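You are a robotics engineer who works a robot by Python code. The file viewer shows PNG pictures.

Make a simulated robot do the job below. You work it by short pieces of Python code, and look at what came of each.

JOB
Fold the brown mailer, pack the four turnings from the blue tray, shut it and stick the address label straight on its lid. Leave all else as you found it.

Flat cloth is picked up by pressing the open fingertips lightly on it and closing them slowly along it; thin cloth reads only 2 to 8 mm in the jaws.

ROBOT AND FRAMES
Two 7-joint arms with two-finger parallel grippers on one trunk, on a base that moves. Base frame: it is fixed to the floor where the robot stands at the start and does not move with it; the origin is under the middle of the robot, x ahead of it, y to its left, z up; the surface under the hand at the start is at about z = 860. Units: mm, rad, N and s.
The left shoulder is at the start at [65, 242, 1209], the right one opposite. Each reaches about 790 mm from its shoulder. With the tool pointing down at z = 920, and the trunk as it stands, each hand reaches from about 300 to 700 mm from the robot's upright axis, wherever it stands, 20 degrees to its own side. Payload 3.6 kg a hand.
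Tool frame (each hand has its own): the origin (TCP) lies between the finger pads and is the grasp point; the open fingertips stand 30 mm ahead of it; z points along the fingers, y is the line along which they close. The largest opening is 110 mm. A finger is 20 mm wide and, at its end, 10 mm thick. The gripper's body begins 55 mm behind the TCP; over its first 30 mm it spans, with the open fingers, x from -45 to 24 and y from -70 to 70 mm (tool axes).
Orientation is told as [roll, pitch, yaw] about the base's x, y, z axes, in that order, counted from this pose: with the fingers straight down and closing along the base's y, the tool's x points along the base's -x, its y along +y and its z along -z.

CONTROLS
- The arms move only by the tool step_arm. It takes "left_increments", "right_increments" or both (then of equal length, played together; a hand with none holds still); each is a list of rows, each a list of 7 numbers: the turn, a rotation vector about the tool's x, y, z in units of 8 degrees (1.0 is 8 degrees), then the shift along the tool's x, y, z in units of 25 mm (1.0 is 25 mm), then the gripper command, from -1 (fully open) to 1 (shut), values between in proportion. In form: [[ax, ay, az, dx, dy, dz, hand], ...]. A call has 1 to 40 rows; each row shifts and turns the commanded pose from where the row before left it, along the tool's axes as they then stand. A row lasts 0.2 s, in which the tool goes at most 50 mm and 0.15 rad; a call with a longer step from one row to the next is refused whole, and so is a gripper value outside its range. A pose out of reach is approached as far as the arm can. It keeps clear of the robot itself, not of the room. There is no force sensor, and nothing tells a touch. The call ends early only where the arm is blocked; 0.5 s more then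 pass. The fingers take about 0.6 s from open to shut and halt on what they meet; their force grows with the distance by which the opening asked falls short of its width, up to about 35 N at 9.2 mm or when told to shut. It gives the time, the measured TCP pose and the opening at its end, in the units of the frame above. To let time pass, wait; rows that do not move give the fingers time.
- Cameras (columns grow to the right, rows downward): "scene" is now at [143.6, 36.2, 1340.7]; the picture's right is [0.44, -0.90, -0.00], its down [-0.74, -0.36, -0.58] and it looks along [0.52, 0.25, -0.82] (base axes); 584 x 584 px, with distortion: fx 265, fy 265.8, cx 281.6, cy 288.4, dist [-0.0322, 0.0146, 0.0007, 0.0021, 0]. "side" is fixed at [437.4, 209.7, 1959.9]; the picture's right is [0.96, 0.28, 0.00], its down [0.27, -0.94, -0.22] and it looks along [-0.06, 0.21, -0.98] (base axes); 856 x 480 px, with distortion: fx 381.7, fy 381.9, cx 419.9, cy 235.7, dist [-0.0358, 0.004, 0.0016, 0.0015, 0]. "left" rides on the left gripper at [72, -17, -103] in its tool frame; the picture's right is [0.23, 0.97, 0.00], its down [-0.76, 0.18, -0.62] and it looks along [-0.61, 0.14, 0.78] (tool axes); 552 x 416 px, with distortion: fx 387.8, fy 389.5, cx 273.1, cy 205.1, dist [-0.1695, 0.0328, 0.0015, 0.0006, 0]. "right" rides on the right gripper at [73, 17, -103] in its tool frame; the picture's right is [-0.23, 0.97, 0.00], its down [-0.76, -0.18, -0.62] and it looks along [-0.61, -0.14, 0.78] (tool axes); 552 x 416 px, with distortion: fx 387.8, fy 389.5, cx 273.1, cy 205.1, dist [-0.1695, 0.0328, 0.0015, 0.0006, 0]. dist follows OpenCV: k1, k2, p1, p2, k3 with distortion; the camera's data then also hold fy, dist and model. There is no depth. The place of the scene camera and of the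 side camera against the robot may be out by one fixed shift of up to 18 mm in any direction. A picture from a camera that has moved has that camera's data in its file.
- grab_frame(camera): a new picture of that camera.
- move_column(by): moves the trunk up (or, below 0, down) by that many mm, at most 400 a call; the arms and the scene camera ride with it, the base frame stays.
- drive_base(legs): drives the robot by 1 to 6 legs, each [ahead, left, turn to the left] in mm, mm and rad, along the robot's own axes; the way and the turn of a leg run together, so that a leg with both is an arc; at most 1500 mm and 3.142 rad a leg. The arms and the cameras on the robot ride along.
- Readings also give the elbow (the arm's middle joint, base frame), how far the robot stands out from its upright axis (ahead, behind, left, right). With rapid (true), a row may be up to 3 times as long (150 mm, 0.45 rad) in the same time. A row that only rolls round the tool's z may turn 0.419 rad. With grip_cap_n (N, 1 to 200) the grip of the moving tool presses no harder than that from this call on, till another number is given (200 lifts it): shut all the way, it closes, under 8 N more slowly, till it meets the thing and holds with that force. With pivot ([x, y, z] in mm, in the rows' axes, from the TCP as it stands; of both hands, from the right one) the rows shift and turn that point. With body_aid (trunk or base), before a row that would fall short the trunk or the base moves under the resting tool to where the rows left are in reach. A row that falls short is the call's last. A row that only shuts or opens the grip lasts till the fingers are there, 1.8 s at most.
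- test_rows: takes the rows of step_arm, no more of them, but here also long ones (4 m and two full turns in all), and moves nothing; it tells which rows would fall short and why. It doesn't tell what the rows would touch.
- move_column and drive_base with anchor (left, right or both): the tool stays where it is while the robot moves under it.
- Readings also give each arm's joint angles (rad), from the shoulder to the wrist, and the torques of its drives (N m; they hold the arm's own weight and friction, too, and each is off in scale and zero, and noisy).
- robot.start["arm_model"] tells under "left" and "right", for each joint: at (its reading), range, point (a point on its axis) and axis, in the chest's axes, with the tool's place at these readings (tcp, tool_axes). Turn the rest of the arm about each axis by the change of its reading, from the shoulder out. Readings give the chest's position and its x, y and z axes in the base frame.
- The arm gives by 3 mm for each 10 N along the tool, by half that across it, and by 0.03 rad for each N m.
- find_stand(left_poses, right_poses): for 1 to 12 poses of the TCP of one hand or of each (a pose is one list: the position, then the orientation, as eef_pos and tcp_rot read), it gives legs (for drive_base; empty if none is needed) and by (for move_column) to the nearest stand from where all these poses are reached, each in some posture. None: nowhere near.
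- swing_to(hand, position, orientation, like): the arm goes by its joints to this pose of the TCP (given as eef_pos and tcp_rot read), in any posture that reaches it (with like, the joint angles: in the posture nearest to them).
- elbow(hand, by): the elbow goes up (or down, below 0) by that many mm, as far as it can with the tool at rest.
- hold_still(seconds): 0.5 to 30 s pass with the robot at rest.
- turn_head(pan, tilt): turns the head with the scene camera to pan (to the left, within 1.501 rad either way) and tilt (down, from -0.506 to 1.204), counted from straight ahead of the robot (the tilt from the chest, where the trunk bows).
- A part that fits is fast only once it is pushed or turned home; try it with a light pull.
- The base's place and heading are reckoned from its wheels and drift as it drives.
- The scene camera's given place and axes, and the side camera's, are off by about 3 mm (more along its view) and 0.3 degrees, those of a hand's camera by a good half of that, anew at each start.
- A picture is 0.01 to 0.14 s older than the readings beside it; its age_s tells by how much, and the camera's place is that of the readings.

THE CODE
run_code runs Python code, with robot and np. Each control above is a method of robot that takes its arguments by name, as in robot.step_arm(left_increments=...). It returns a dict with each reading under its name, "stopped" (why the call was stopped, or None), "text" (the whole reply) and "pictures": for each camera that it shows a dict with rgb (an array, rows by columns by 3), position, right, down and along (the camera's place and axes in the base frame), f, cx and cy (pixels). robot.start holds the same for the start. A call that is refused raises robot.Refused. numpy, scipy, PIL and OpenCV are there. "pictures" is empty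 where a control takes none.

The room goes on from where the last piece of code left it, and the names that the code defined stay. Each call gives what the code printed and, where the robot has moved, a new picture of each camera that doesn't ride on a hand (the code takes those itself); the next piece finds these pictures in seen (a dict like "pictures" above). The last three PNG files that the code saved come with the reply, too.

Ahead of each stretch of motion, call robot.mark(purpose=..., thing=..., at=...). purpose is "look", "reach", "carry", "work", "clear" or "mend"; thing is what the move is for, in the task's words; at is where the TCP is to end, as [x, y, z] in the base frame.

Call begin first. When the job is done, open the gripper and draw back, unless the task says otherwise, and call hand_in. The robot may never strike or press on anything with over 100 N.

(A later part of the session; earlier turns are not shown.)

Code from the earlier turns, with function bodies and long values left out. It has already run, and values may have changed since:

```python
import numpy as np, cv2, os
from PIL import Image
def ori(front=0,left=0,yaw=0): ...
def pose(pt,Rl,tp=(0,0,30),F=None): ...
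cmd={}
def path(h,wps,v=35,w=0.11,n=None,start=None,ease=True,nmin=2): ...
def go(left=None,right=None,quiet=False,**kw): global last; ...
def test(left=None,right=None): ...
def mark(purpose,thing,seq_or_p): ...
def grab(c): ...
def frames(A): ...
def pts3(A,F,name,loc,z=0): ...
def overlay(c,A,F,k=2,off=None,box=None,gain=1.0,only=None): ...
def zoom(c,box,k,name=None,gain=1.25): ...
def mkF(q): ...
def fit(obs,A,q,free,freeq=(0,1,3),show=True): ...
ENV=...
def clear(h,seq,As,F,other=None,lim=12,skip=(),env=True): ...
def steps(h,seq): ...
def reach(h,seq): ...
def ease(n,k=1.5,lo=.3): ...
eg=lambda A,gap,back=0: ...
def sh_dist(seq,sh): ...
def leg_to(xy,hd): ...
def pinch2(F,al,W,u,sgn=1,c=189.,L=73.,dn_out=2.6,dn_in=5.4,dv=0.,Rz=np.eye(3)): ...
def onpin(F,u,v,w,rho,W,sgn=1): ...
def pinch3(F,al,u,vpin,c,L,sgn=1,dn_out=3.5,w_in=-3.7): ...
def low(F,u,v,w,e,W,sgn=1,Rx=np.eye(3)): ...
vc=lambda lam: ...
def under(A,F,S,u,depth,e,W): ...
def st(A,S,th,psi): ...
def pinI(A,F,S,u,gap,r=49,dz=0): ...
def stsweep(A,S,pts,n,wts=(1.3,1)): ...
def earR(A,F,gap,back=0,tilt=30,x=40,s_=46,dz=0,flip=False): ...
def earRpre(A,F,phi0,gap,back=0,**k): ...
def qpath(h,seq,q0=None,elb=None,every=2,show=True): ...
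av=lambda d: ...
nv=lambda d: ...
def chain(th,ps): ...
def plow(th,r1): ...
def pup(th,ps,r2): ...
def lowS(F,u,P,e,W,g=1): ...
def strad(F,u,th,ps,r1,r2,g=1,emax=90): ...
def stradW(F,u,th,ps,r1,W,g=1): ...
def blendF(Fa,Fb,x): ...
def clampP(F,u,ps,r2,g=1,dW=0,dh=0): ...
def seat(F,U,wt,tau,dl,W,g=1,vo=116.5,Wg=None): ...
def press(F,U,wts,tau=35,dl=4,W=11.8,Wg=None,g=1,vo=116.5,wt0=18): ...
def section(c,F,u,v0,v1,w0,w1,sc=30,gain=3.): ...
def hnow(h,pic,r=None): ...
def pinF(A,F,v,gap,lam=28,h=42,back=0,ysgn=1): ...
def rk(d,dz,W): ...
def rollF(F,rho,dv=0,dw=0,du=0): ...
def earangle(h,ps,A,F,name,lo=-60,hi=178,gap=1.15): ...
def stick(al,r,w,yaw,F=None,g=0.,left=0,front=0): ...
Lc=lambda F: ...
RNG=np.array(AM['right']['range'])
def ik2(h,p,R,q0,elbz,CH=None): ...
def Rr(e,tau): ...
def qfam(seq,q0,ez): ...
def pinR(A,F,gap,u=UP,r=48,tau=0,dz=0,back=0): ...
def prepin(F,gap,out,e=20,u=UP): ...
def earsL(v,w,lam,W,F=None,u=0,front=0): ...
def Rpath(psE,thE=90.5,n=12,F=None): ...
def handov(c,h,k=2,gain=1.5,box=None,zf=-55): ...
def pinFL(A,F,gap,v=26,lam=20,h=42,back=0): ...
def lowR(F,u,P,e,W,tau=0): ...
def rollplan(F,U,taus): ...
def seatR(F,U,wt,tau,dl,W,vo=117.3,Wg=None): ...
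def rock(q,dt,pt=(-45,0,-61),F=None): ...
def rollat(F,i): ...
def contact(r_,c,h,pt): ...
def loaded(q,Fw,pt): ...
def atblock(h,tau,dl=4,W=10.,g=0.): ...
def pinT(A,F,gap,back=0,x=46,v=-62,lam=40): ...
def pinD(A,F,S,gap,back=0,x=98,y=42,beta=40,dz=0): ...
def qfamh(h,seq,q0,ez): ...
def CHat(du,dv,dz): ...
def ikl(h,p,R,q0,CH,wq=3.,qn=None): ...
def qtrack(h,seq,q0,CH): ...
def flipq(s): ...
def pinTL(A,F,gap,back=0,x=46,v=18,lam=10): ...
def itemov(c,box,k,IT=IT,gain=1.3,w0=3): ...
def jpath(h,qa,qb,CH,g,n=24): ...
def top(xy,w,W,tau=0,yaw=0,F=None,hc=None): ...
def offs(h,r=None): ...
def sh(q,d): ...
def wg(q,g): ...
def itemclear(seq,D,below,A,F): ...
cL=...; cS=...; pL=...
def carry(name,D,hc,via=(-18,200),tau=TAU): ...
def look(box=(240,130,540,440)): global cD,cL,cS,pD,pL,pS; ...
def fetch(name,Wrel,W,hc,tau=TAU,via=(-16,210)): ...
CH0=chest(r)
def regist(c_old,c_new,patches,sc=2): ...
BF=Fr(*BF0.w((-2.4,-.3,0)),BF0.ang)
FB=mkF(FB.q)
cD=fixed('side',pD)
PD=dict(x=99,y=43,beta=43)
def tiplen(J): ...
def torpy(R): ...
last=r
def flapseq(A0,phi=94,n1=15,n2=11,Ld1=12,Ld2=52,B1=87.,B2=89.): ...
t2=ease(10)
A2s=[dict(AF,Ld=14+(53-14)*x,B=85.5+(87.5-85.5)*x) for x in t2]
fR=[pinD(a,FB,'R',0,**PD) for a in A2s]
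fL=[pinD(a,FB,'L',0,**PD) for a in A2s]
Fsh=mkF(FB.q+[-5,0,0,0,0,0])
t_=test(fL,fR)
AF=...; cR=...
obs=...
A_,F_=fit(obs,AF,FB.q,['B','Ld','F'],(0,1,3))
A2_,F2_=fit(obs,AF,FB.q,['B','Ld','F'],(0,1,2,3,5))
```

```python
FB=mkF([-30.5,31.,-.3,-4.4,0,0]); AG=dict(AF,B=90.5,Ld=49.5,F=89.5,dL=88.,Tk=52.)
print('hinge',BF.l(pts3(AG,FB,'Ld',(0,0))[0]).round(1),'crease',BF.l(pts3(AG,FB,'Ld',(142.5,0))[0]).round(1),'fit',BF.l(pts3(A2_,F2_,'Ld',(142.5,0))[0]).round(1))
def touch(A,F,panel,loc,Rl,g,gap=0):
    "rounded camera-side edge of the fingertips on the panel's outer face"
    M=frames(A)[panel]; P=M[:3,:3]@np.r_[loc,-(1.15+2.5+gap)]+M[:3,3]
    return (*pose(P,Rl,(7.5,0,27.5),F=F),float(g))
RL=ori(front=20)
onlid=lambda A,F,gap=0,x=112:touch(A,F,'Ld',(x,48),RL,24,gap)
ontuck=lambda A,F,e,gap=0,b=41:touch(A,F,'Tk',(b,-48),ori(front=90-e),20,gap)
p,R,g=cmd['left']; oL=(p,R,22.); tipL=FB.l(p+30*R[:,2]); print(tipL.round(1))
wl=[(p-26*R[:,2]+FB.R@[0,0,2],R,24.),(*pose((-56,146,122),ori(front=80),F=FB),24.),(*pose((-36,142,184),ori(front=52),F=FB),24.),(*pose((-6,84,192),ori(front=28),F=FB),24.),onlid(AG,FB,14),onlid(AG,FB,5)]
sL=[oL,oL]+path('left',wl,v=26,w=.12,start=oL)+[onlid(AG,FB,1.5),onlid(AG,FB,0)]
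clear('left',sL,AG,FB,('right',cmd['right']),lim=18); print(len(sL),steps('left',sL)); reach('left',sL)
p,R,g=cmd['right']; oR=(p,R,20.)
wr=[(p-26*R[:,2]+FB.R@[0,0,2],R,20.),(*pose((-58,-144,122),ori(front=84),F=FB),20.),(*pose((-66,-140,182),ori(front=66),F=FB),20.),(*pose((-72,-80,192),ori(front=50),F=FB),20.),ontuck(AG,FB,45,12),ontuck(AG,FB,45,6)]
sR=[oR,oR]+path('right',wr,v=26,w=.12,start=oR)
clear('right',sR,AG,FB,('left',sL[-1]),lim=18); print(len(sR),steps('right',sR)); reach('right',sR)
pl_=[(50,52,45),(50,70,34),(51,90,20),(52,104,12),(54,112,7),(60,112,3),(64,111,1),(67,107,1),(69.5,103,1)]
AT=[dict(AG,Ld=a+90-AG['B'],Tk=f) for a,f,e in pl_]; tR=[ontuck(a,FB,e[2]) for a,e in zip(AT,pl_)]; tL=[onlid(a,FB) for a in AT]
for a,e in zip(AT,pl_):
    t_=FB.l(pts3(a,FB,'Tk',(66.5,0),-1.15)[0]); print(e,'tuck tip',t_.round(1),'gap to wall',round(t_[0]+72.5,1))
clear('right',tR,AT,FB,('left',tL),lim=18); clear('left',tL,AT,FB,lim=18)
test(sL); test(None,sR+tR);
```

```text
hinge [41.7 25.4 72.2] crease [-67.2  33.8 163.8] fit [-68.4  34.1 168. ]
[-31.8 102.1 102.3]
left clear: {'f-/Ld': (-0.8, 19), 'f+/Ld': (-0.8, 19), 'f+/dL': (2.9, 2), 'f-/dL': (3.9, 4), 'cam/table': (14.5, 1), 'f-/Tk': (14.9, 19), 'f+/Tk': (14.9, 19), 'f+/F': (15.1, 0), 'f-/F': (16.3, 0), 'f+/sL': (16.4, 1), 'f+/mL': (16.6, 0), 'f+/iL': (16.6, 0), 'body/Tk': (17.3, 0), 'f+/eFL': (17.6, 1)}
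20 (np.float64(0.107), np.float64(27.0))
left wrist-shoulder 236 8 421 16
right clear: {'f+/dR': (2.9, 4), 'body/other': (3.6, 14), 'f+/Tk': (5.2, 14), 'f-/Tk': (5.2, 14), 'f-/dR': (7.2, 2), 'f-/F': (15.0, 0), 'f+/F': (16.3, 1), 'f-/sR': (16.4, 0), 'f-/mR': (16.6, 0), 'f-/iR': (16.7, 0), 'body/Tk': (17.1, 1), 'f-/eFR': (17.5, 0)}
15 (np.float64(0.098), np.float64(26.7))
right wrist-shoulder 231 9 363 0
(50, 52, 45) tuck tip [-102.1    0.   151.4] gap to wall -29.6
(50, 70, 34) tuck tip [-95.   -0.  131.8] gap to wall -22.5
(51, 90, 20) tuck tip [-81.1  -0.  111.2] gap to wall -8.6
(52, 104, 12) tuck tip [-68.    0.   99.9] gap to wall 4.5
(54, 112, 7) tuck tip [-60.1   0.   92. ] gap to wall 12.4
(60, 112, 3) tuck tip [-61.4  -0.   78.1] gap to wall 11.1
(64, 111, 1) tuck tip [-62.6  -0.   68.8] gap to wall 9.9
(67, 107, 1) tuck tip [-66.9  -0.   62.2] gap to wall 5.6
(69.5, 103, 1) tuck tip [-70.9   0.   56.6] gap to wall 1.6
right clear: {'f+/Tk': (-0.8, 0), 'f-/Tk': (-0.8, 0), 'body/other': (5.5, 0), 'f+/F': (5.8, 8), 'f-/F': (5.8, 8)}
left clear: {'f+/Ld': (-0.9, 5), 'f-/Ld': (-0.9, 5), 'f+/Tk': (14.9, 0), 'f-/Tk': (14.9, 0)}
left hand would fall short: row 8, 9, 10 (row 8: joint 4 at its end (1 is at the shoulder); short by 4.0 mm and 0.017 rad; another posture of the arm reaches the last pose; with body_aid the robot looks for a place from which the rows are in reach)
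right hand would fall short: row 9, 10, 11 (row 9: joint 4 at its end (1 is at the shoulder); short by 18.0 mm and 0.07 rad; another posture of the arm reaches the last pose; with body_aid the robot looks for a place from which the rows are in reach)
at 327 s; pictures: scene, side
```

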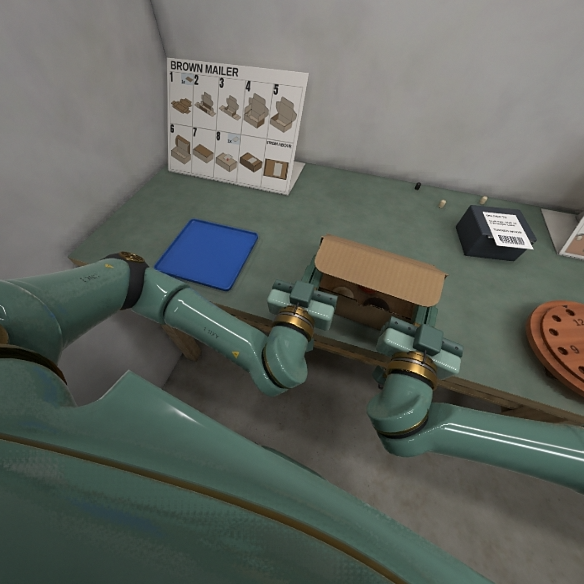

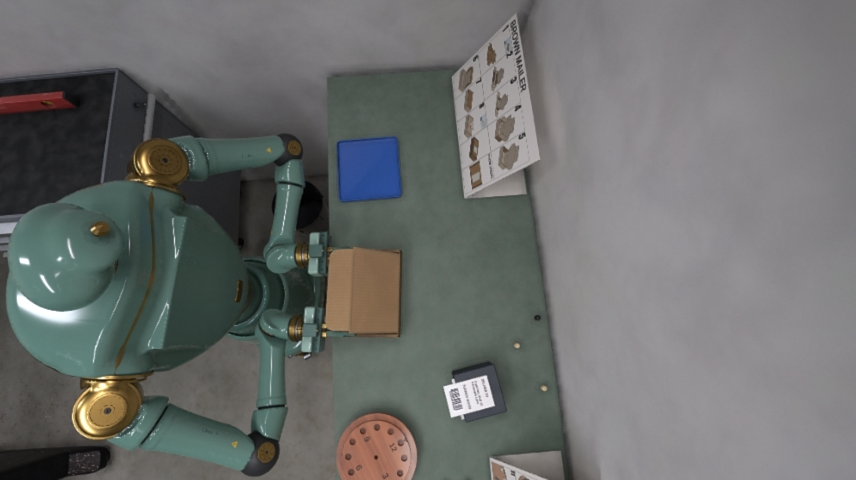

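```python
import inspect
print(PD, ENV.keys())
look()
from PIL import Image
Image.fromarray(overlay(cS,AG,FB,2)).save('/tmp/a.png')
Image.fromarray(overlay(cD,AG,FB,3,box=(240,130,600,440))).save('/tmp/b.png')
```

```text
{'x': 99, 'y': 43, 'beta': 43} dict_keys(['table', 'clock', 'tray', 'items', 'disp', 'label', 'card'])
at 327 s; pictures: a.png, b.png
```

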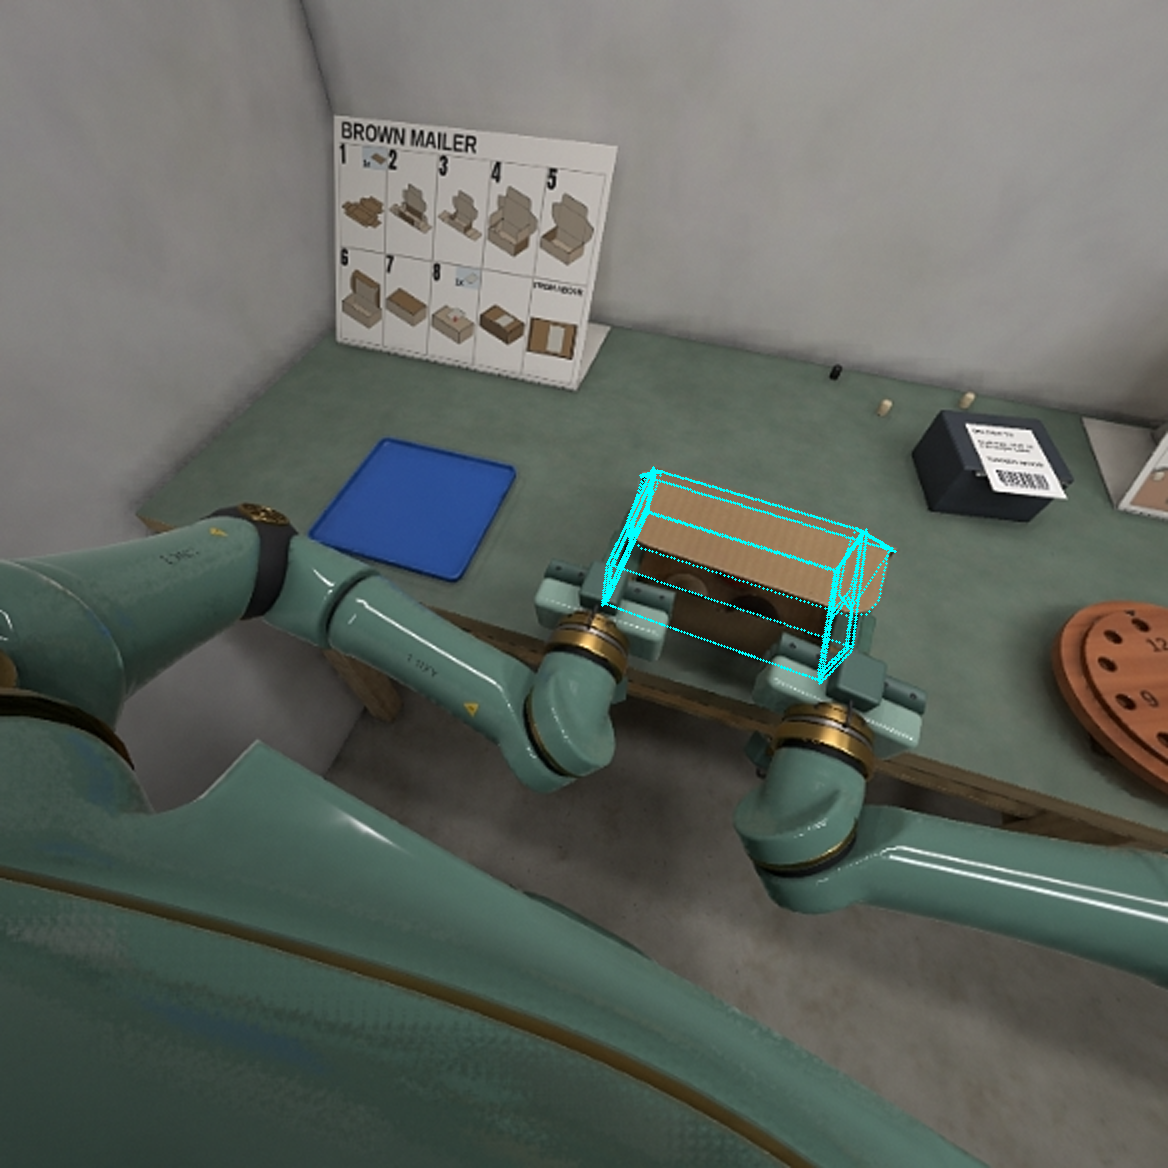

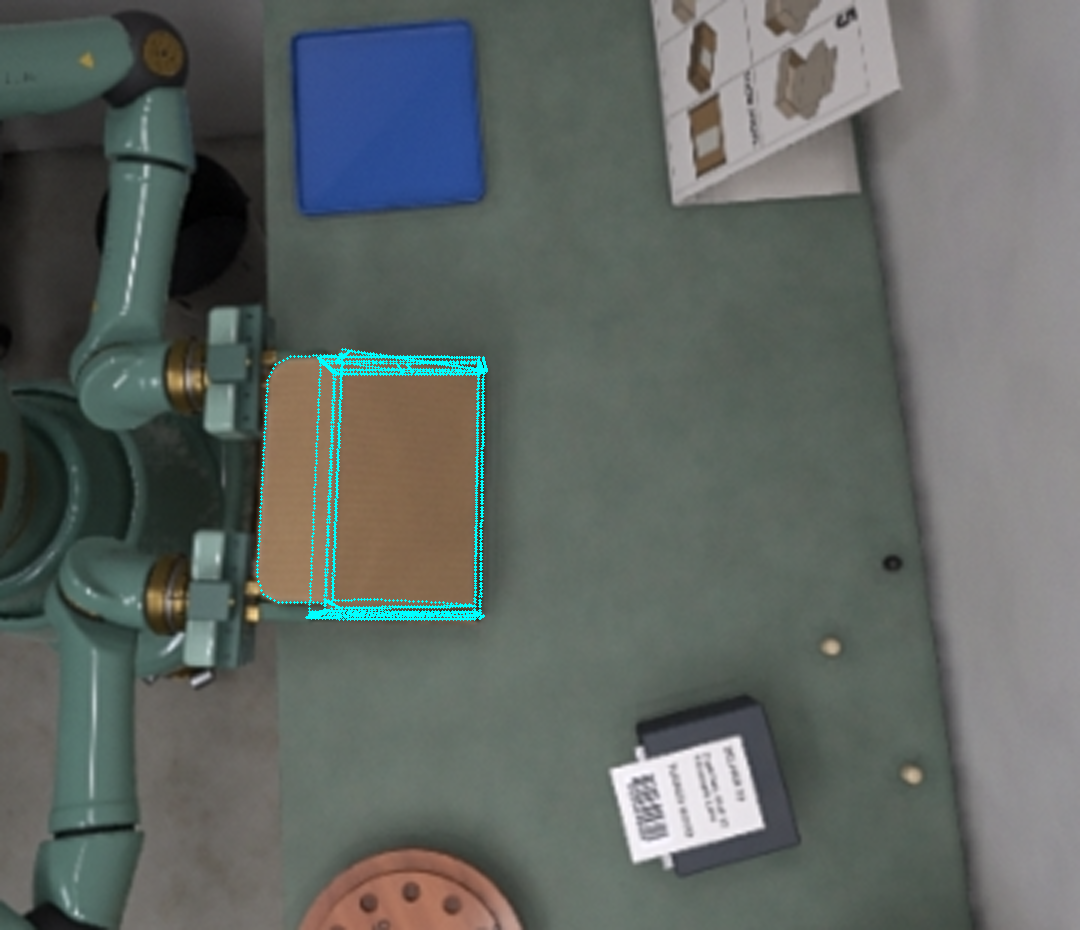

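```python
print(RNG.T)
for h in ('left','right'):
    p,R,g=cmd[h]; print(h,FB.l(p+30*R[:,2]).round(1),(FB.R.T@R).round(2).tolist(),g)
RL=ori(front=0); YL,YR=8,-8
onlid=lambda A,F,gap=0,x=112,y=YL,W=50:touch(A,F,'Ld',(x,y),RL,W,gap)
ontuck=lambda A,F,e,gap=0,b=41,y=YR,W=30:touch(A,F,'Tk',(b,y),ori(front=90-e),W,gap)
def wp(x,y,z,e,W,F=None,yaw=0): return (*pose((x,y,z),ori(front=90-e,yaw=yaw),F=F or FB),float(W))
p,R,g=cmd['left']; 
l0=(p+FB.R@np.array([0,1.5,0]),R,17.)
wl=[(p+FB.R@np.array([-18,3,0]),R,17.),wp(-64,113,103,0,15),wp(-63,136,106,3,15),wp(-36,162,116,18,18),wp(-6,166,138,42,26),wp(4,132,158,66,36),wp(-3,62,160,84,46),onlid(AG,FB,7),onlid(AG,FB,1)]
sl=[l0]+path('left',wl,v=32,w=.125,start=l0)
Arel=dict(AG,dL=85.5)
print(len(sl),steps('left',sl)); reach('left',sl); clear('left',sl,Arel,FB,('right',tuple(cmd['right'])),lim=14,skip=('items',))
Q=qtrack('left',sl,last['left_joint angles'],CH0); print(Q[::3].round(2)); print(Q[:,7].max())
print(FB.l(sl[-1][0]+30*sl[-1][1][:,2]))
```

```text
[[-1.15 -0.4  -2.57  0.03 -2.86 -2.86 -3.  ]
 [ 2.97  2.57  2.57  2.51  2.86  2.86  3.  ]]
left [-31.8 102.1 102.3] [[0.06, -0.05, 1.0], [-0.05, 1.0, 0.05], [-1.0, -0.05, 0.06]] 0.0
right [ -31.5 -101.9  102.3] [[0.06, 0.04, 1.0], [0.05, 1.0, -0.05], [-1.0, 0.05, 0.06]] 0.0
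20 (np.float64(0.109), np.float64(31.8))
left wrist-shoulder 265 6 500 18
left clear: {'f-/Ld': (0.1, 19), 'f+/Ld': (0.1, 19), 'f+/dL': (0.3, 0), 'f-/dL': (9.3, 2)}
[[   0.69    0.56   -1.48    2.08   -0.4    -1.91    2.23    0.   -283.71  431.24  111.31]
 [   0.39    0.67   -1.2     2.3    -0.51   -1.65    1.9     0.   -352.58  471.24   96.9 ]
 [   0.41    0.66   -0.85    2.43    0.15   -1.73    1.59    0.02 -340.92  470.99  101.68]
 [   0.58    0.47   -0.59    2.36    0.88   -2.2     1.55    0.01 -290.73  418.56  100.36]
 [   1.41    0.72   -1.25    2.13    1.6    -2.05    2.      0.   -186.41  463.55  282.91]
 [   1.75    0.52   -1.55    1.78    2.01   -1.88    1.91    0.   -153.22  403.52  362.11]
 [   1.75    0.21   -1.56    1.38    2.24   -1.95    1.85    0.   -138.5   309.38  361.69]]
0.016072421090939315
[ -2.93   8.   145.55]
at 327 s; pictures: none, as the robot has not moved
```

```python
t_=test(left=sl)
p,R,g=cmd['right']
r0=(p+FB.R@np.array([0,-2,0]),R,18.)
wr=[(p+FB.R@np.array([-18,-4,0]),R,18.),wp(-64,-114,103,0,15),wp(-63,-137,106,3,15),wp(-36,-163,116,16,16),wp(-20,-168,150,32,20),wp(-30,-150,188,38,24),wp(-62,-85,186,34,28),ontuck(AG,FB,30,12,y=-25),ontuck(AG,FB,28,2)]
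sr=[r0]+path('right',wr,v=32,w=.125,start=r0)
Arel=dict(AG,dL=85.5,dR=85.5)
print(len(sr),steps('right',sr)); reach('right',sr); clear('right',sr,Arel,FB,('left',sl[-1]),lim=25,skip=('items',))
Q=qtrack('right',sr,last['right_joint angles'],CH0); print(Q[::3].round(2)); print(Q[:,7].max())
t_=test(right=sr)
```

```text
every row is in reach
17 (np.float64(0.106), np.float64(32.0))
right wrist-shoulder 267 11 362 0
right clear: {'f+/Tk': (1.1, 16), 'f-/Tk': (1.1, 16), 'f-/dR': (1.2, 0), 'f+/dR': (9.3, 2), 'f-/F': (15.2, 0), 'f+/F': (16.2, 0), 'f-/sR': (16.5, 0), 'f-/mR': (16.7, 0), 'f-/iR': (16.7, 0), 'body/Tk': (17.4, 0), 'f-/eFR': (17.6, 0), 'f+/Ld': (21.1, 10), 'f+/mR': (21.2, 2), 'f+/iR': (21.2, 2), 'f+/sR': (23.0, 3), 'f+/eFR': (23.6, 2)}
[[   0.84    0.53   -1.61    2.05   -0.33   -1.91    2.3     0.   -342.08 -324.61  129.4 ]
 [   0.51    0.66   -1.29    2.26   -0.47   -1.62    1.92    0.   -423.29 -352.96  105.39]
 [   0.56    0.68   -0.97    2.38    0.19   -1.68    1.62    0.01 -407.64 -360.74  117.78]
 [   0.87    0.56   -0.84    2.4     1.05   -2.27    1.81    0.02 -327.34 -341.9   155.79]
 [   1.51    0.5    -1.55    2.42    1.33   -2.37    2.57    0.03 -242.64 -327.95  292.9 ]
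 [   1.66    0.18   -1.8     2.29    1.43   -2.5     2.96    0.04 -202.48 -234.85  327.85]]
0.05631940721180066
every row is in reach
at 327 s; pictures: scene, side
```

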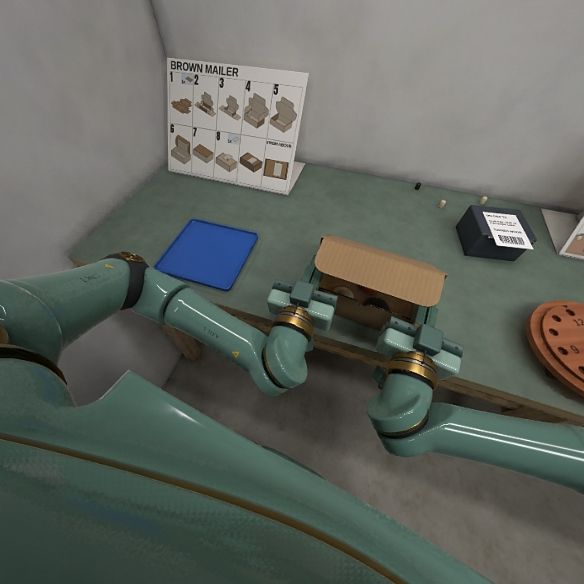

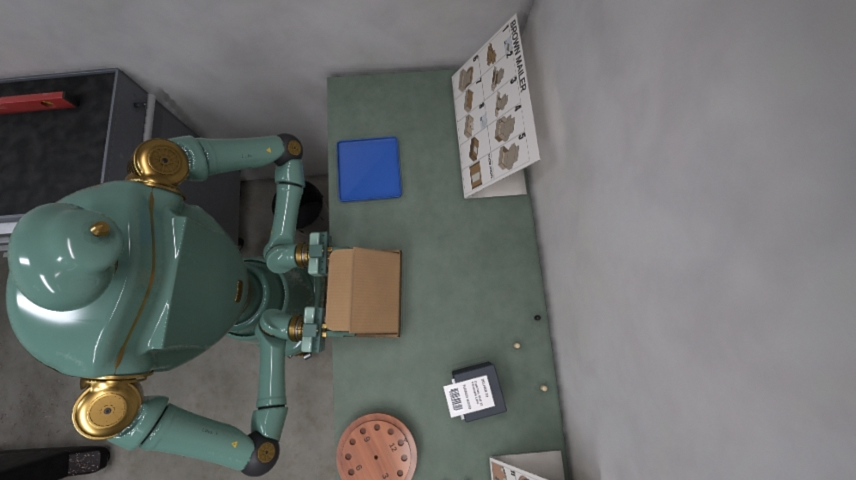

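```python
p,R,g=cmd['left']
l0=(p+FB.R@np.array([0,2,0]),R,20.)
wl=[(p+FB.R@np.array([-18,4,0]),R,20.),wp(-65,114,103,0,16),wp(-63,137,106,3,16),wp(-36,162,116,18,18),wp(-6,166,138,42,26),wp(4,132,158,66,36),wp(-3,62,160,84,46),onlid(AG,FB,9,y=14),onlid(AG,FB,4)]
sl=[l0]+path('left',wl,v=32,w=.125,start=l0)
clear('left',sl,dict(AG,dL=85.5),FB,('right',tuple(cmd['right'])),lim=10,skip=('items',))
mark('reach','lid of the mailer',sl)
r=go(left=sl,grip_cap_n=30)
look()
Image.fromarray(overlay(cS,AG,FB,4,box=(270,190,480,370),only=('Ld','Tk','F','sR','dR'))).save('/tmp/a.png')
Image.fromarray(overlay(cL,AG,FB,2,only=('Ld','Tk'))).save('/tmp/b.png')
pR=grab('right'); cR=hnow('right',pR)
Image.fromarray(overlay(cR,AG,FB,2,only=('Ld','Tk','F','dR','dL'),gain=1.5)).save('/tmp/c.png')
```

```text
left clear: {'f+/dL': (2.2, 0), 'f+/Ld': (3.1, 19), 'f-/Ld': (3.1, 19), 'f-/dL': (9.8, 2)}
t 332.0 rows 20
left cmd tip [-30.9  39.1 147.5] | eef-cmd [ 1.2 -0.7  0.5] fk-cmd [ 0.  -1.   0.2] rot [0.1 0.4 0. ] open 49.9 q [1.63, 0.194, -1.393, 1.374, 2.211, -2.135, 1.946] elbow [-136.  306.  331.]
at 332 s; pictures: scene, side, a.png, b.png, c.png
```

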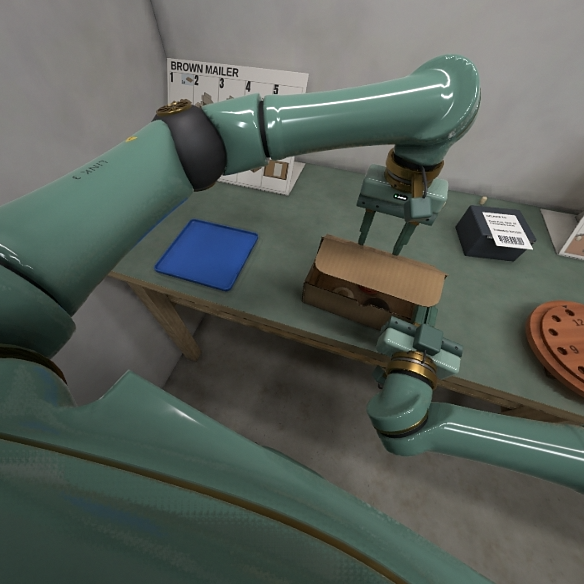

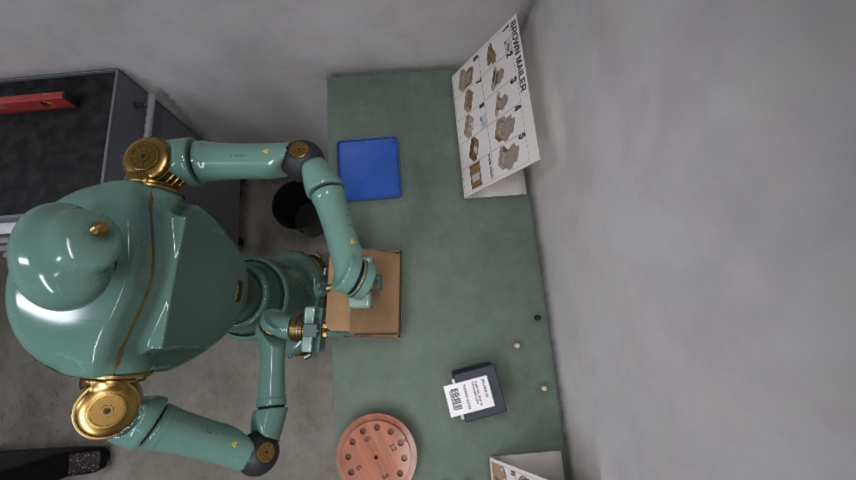

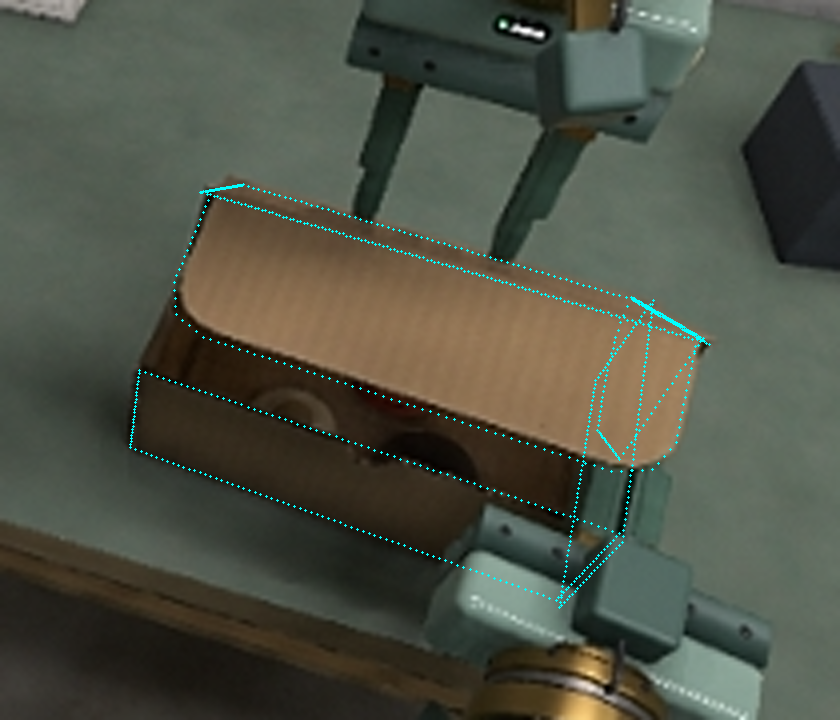

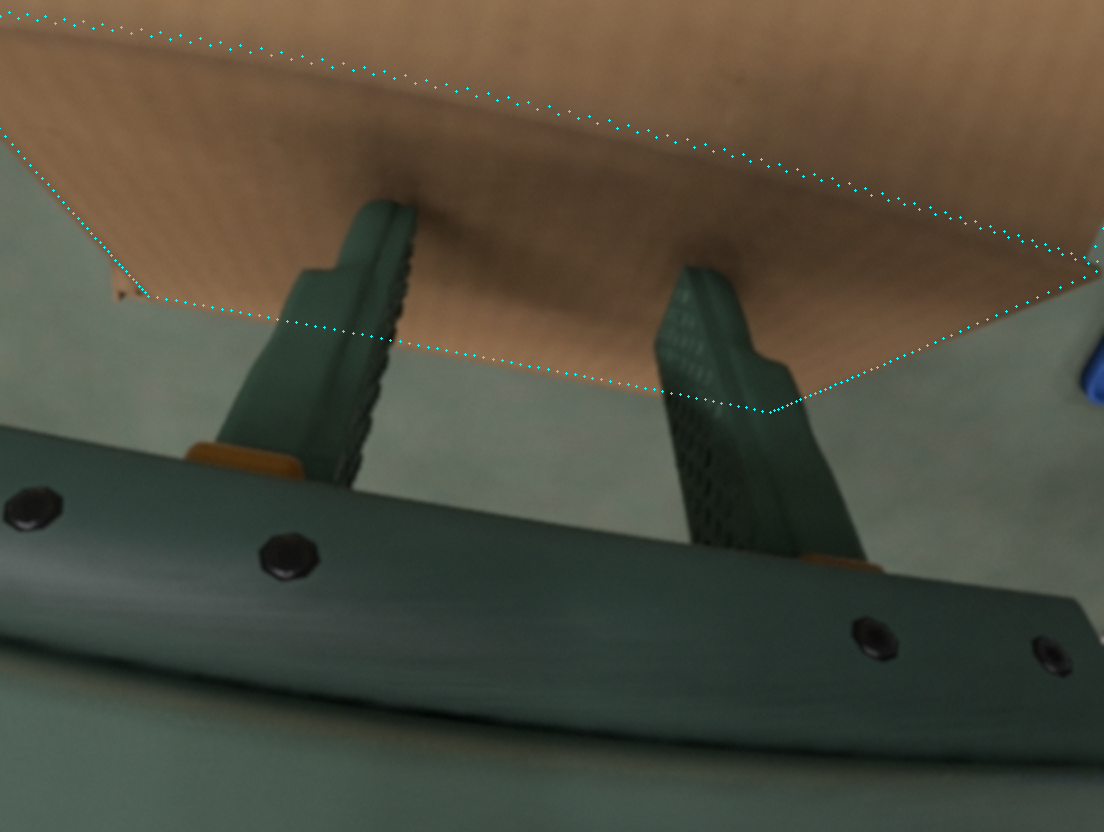

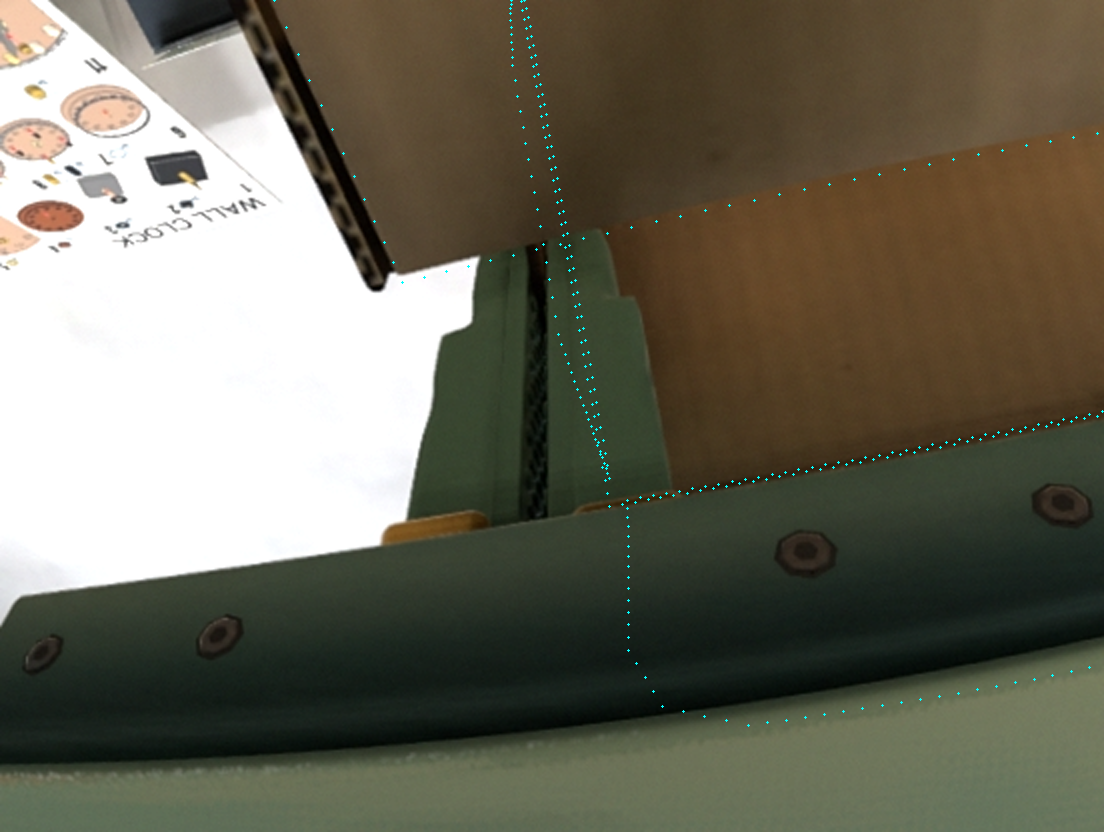

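```python
pl_=[(50,50,28),(50,70,24),(51,90,17),(52,104,11),(54,112,7),(60,112,3),(64,111,1),(67,107,1),(69.5,103,1)]
def sched(pl,n,A=AG):
    K=np.array(pl,float); t=np.r_[0,np.cumsum(np.abs(np.diff(K,axis=0))@[2.4,.9,.3])]
    o=[]
    for x in ease(n)*t[-1]:
        a,f,e=[float(np.interp(x,t,K[:,j])) for j in range(3)]
        o.append((dict(A,Ld=a+90-A['B'],Tk=f,dL=86,dR=86),e))
    return o
S=sched(pl_,18)
s2=[ontuck(a,FB,e) for a,e in S]; l2=[onlid(a,FB) for a,e in S]
reach('right',s2); clear('right',s2,[a for a,e in S],FB,('left',l2),lim=25,skip=('items',)); clear('left',l2,[a for a,e in S],FB,lim=15,skip=('items',))
for a,e in S:
    X=FB.l(pts3(a,FB,'Tk',np.array([[66.5,0,0,1],[0,0,0,1.]]),0)) if False else (frames(a)['Tk']@np.array([[66.5,0,0,1],[0,0,0,1.]]).T).T
    print(round(a['Ld']+.5,1),round(a['Tk']),X[0,[0,2]].round(1),X[1,[0,2]].round(1))
A50=dict(AG,Tk=50)
p,R,g=cmd['right']
r0=(p+FB.R@np.array([0,-3,0]),R,21.)
wr=[(p+FB.R@np.array([-18,-5,0]),R,21.),wp(-65,-115,103,0,16),wp(-63,-138,106,3,16),wp(-36,-163,116,16,16),wp(-20,-168,150,32,20),wp(-30,-150,188,38,24),wp(-62,-85,187,34,28),ontuck(A50,FB,30,15,y=-25),ontuck(A50,FB,28,6)]
sr=[r0]+path('right',wr,v=32,w=.125,start=r0)
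t_=test(right=sr+s2)
Q=qtrack('right',sr+s2,last['right_joint angles'],CH0); print(Q[::3].round(2)); print(Q[:,7].max())
```

```text
right wrist-shoulder 312 0 384 17
right clear: {'f+/Tk': (-0.9, 0), 'f-/Tk': (-0.9, 0), 'f+/F': (5.8, 17), 'f-/F': (5.8, 17), 'f+/Ld': (21.7, 13), 'f-/Ld': (21.7, 13)}
left clear: {'f+/Ld': (-0.9, 0), 'f-/Ld': (-0.9, 0)}
50.0 55 [-101.1  147.3] [-36.8 164.1]
50.0 62 [-98.5 139.4] [-36.8 164.1]
50.0 69 [-95.  131.9] [-36.8 164.1]
50.3 75 [-91.3 125. ] [-37.2 163.6]
50.6 81 [-87.2 118.6] [-37.7 163. ]
50.9 87 [-82.4 112.7] [-38.2 162.4]
51.2 93 [-77.3 107.5] [-38.7 161.7]
51.7 99 [-71.9 102.9] [-39.4 160.9]
52.2 105 [-66.4  98.8] [-40.1 159.9]
53.2 109 [-62.3  94.6] [-41.7 157.9]
54.6 112 [-59.2  90.3] [-43.8 155. ]
57.3 112 [-59.9  84.3] [-47.5 149.6]
59.9 112 [-60.3  78.1] [-50.9 144. ]
62.4 111 [-61.1  72.4] [-53.9 138.6]
64.7 110 [-62.5  67.2] [-56.4 133.5]
66.6 108 [-65.2  63. ] [-58.4 129.1]
68.4 105 [-68.   58.9] [-60.1 125. ]
69.5 103 [-69.8  56.5] [-61.1 122.4]
right hand would fall short: row 20, 21, 22, 23, 24, 25, 26, 27, 28, 29, 30, 31, 32, 33, 34 (row 20: the arm would meet the robot's body; short by 6.0 mm and 0.017 rad; another posture of the arm reaches the last pose; with body_aid the robot looks for a place from which the rows are in reach)
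[[   0.84    0.53   -1.61    2.05   -0.33   -1.91    2.31    0.   -342.41 -325.51  129.78]
 [   0.51    0.67   -1.29    2.26   -0.47   -1.62    1.92    0.   -423.77 -353.73  105.8 ]
 [   0.56    0.68   -0.97    2.38    0.18   -1.68    1.62    0.01 -407.92 -360.82  117.72]
 [   0.86    0.56   -0.83    2.4     1.04   -2.27    1.8     0.02 -328.66 -340.86  153.61]
 [   1.51    0.5    -1.55    2.42    1.33   -2.36    2.56    0.03 -242.96 -328.83  293.91]
 [   1.72    0.17   -1.82    2.29    1.45   -2.46    2.98    0.04 -201.32 -231.76  346.12]
 [   0.65    0.07   -1.15    2.24    0.34   -2.33    1.76    0.   -341.94 -185.29   81.06]
 [   0.5     0.08   -1.13    2.21   -0.03   -2.01    1.54    0.   -382.49 -183.53   59.43]
 [   0.48    0.13   -1.17    2.14   -0.24   -1.82    1.56    0.   -392.39 -200.36   56.46]
 [   0.47    0.18   -1.21    2.07   -0.44   -1.68    1.63    0.   -399.76 -212.19   55.03]
 [   0.42    0.2    -1.24    1.99   -0.63   -1.58    1.71    0.   -415.72 -217.48   50.32]
 [   0.36    0.2    -1.23    1.96   -0.73   -1.52    1.73    0.   -431.52 -215.68   45.53]]
0.04748969217348187
at 332 s; pictures: scene, side
```

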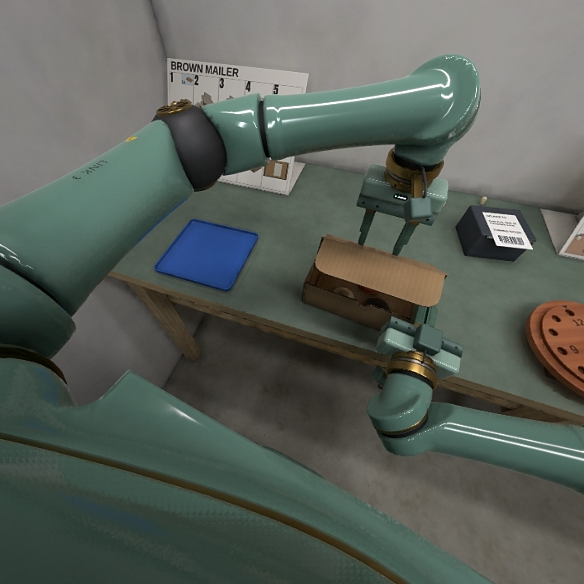

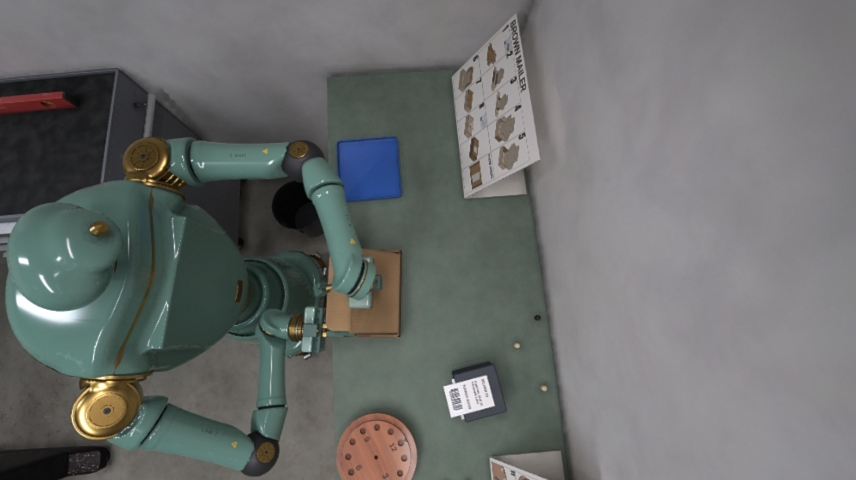

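```python
def support(Rl,n,W,r=3.):
    "tool point (centre of the rounding) of the fingertips that is foremost against a face with outer normal n"
    d=-Rl.T@n
    return np.array([np.sign(d[0])*(10-r),np.sign(d[1])*(W/2+10-r),30-r]) if abs(d[1])>1e-3 else np.array([np.sign(d[0])*(10-r),0,30-r])
def ontuck(A,F,e,gap=0,b=41,y=-4,W=3,yaw=20,r=3.):
    M=frames(A)['Tk']; Rl=ori(front=90-e,yaw=yaw); tp=np.array([10-r,-(W/2+10-r) if yaw>0 else 0,30-r])
    return (*pose(M[:3,:3]@np.r_[b,y,-(1.15+r+gap)]+M[:3,3],Rl,tp,F=F),float(W))
import io,contextlib
def qtest(**k):
    with contextlib.redirect_stdout(io.StringIO()): t=test(**k)
    return t['text']
for yaw in (10,15,20,25,30):
  for de in (0,6):
    s2=[ontuck(a,FB,e+de*min(1,e/15),yaw=yaw) for a,e in S]
    wr=[(p+FB.R@np.array([-18,-5,0]),R,21.),wp(-65,-115,103,0,16),wp(-63,-138,106,3,16),wp(-36,-163,116,16,14),wp(-20,-168,150,32,10),wp(-30,-150,188,38,6),wp(-62,-85,187,36,3,yaw=yaw*.3),ontuck(A50,FB,30+de,15,y=-25,yaw=yaw*.85),ontuck(A50,FB,28+de,6,yaw=yaw)]
    sr=[r0]+path('right',wr,v=32,w=.125,start=r0)
    print(yaw,de,len(sr),qtest(right=sr+s2)[:260]); reach('right',sr+s2)
```

```text
10 0 17 every row is in reach
right wrist-shoulder 266 11 370 34
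10 6 17 every row is in reach
right wrist-shoulder 265 11 369 34
15 0 17 every row is in reach
right wrist-shoulder 264 12 362 0
15 6 17 every row is in reach
right wrist-shoulder 264 12 362 0
20 0 17 every row is in reach
right wrist-shoulder 260 13 362 0
20 6 17 every row is in reach
right wrist-shoulder 262 12 362 0
25 0 17 every row is in reach
right wrist-shoulder 257 13 362 0
25 6 17 every row is in reach
right wrist-shoulder 260 12 362 0
30 0 17 every row is in reach
right wrist-shoulder 254 13 362 0
30 6 17 every row is in reach
right wrist-shoulder 258 12 362 0
at 332 s; pictures: scene, side
```

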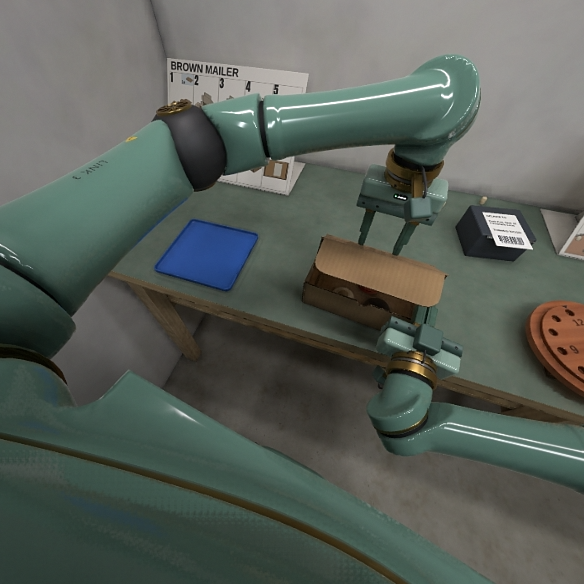

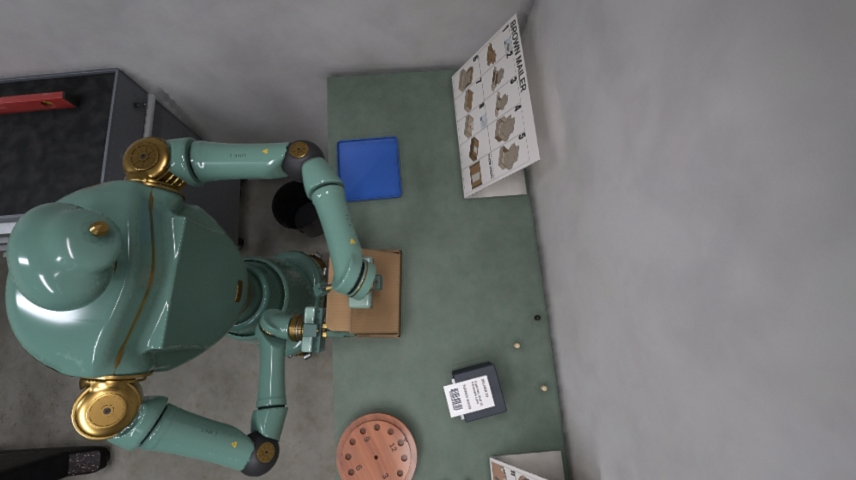

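```python
YW=15
wr=[(p+FB.R@np.array([-18,-5,0]),R,21.),wp(-65,-115,103,0,16),wp(-63,-138,106,3,16),wp(-36,-163,116,16,14),wp(-20,-168,150,32,10),wp(-30,-150,188,38,6),wp(-62,-85,187,36,3,yaw=4),ontuck(A50,FB,31,15,y=-25,yaw=12),ontuck(A50,FB,29,6,yaw=YW)]
sr=[r0]+path('right',wr,v=32,w=.125,start=r0)
clear('right',sr,dict(A50,dL=85.5,dR=85.5),FB,('left',onlid(AG,FB)),lim=15,skip=('items',))
mark('reach','tuck flap of the mailer',sr)
r=go(left=[onlid(AG,FB,0)],right=sr,grip_cap_n=30)
look()
Image.fromarray(overlay(cS,A50,FB,4,box=(270,190,480,370),only=('Ld','Tk','F','sR','dR'))).save('/tmp/a.png')
Image.fromarray(overlay(cL,A50,FB,2,only=('Ld','Tk'))).save('/tmp/b.png')
pR=grab('right'); cR=hnow('right',pR)
Image.fromarray(overlay(cR,A50,FB,2,only=('Ld','Tk','F','dR','dL'),gain=1.2)).save('/tmp/c.png')
```

```text
right clear: {'f-/dR': (3.6, 0), 'f-/Tk': (4.8, 16), 'f+/Tk': (5.4, 16), 'f+/dR': (9.7, 2)}
t 336.0 rows 17
left cmd tip [-33.5  39.3 144.5] | eef-cmd [ 1.9 -0.3  0.3] fk-cmd [ 0.5 -0.3  0.9] rot [0.1 0.4 0. ] open 49.9 q [1.627, 0.201, -1.396, 1.389, 2.208, -2.129, 1.953] elbow [-137.  304.  328.]
right cmd tip [-105.1   42.5  171.3] | eef-cmd [-0.6  0.4 -0.4] fk-cmd [-1.3  0.2 -0.3] rot [-0.2  0.1  0.3] open 3.3 q [1.599, 0.286, -1.756, 2.349, 1.035, -2.115, 2.468] elbow [-209. -270.  308.]
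at 336 s; pictures: scene, side, a.png, b.png, c.png
```

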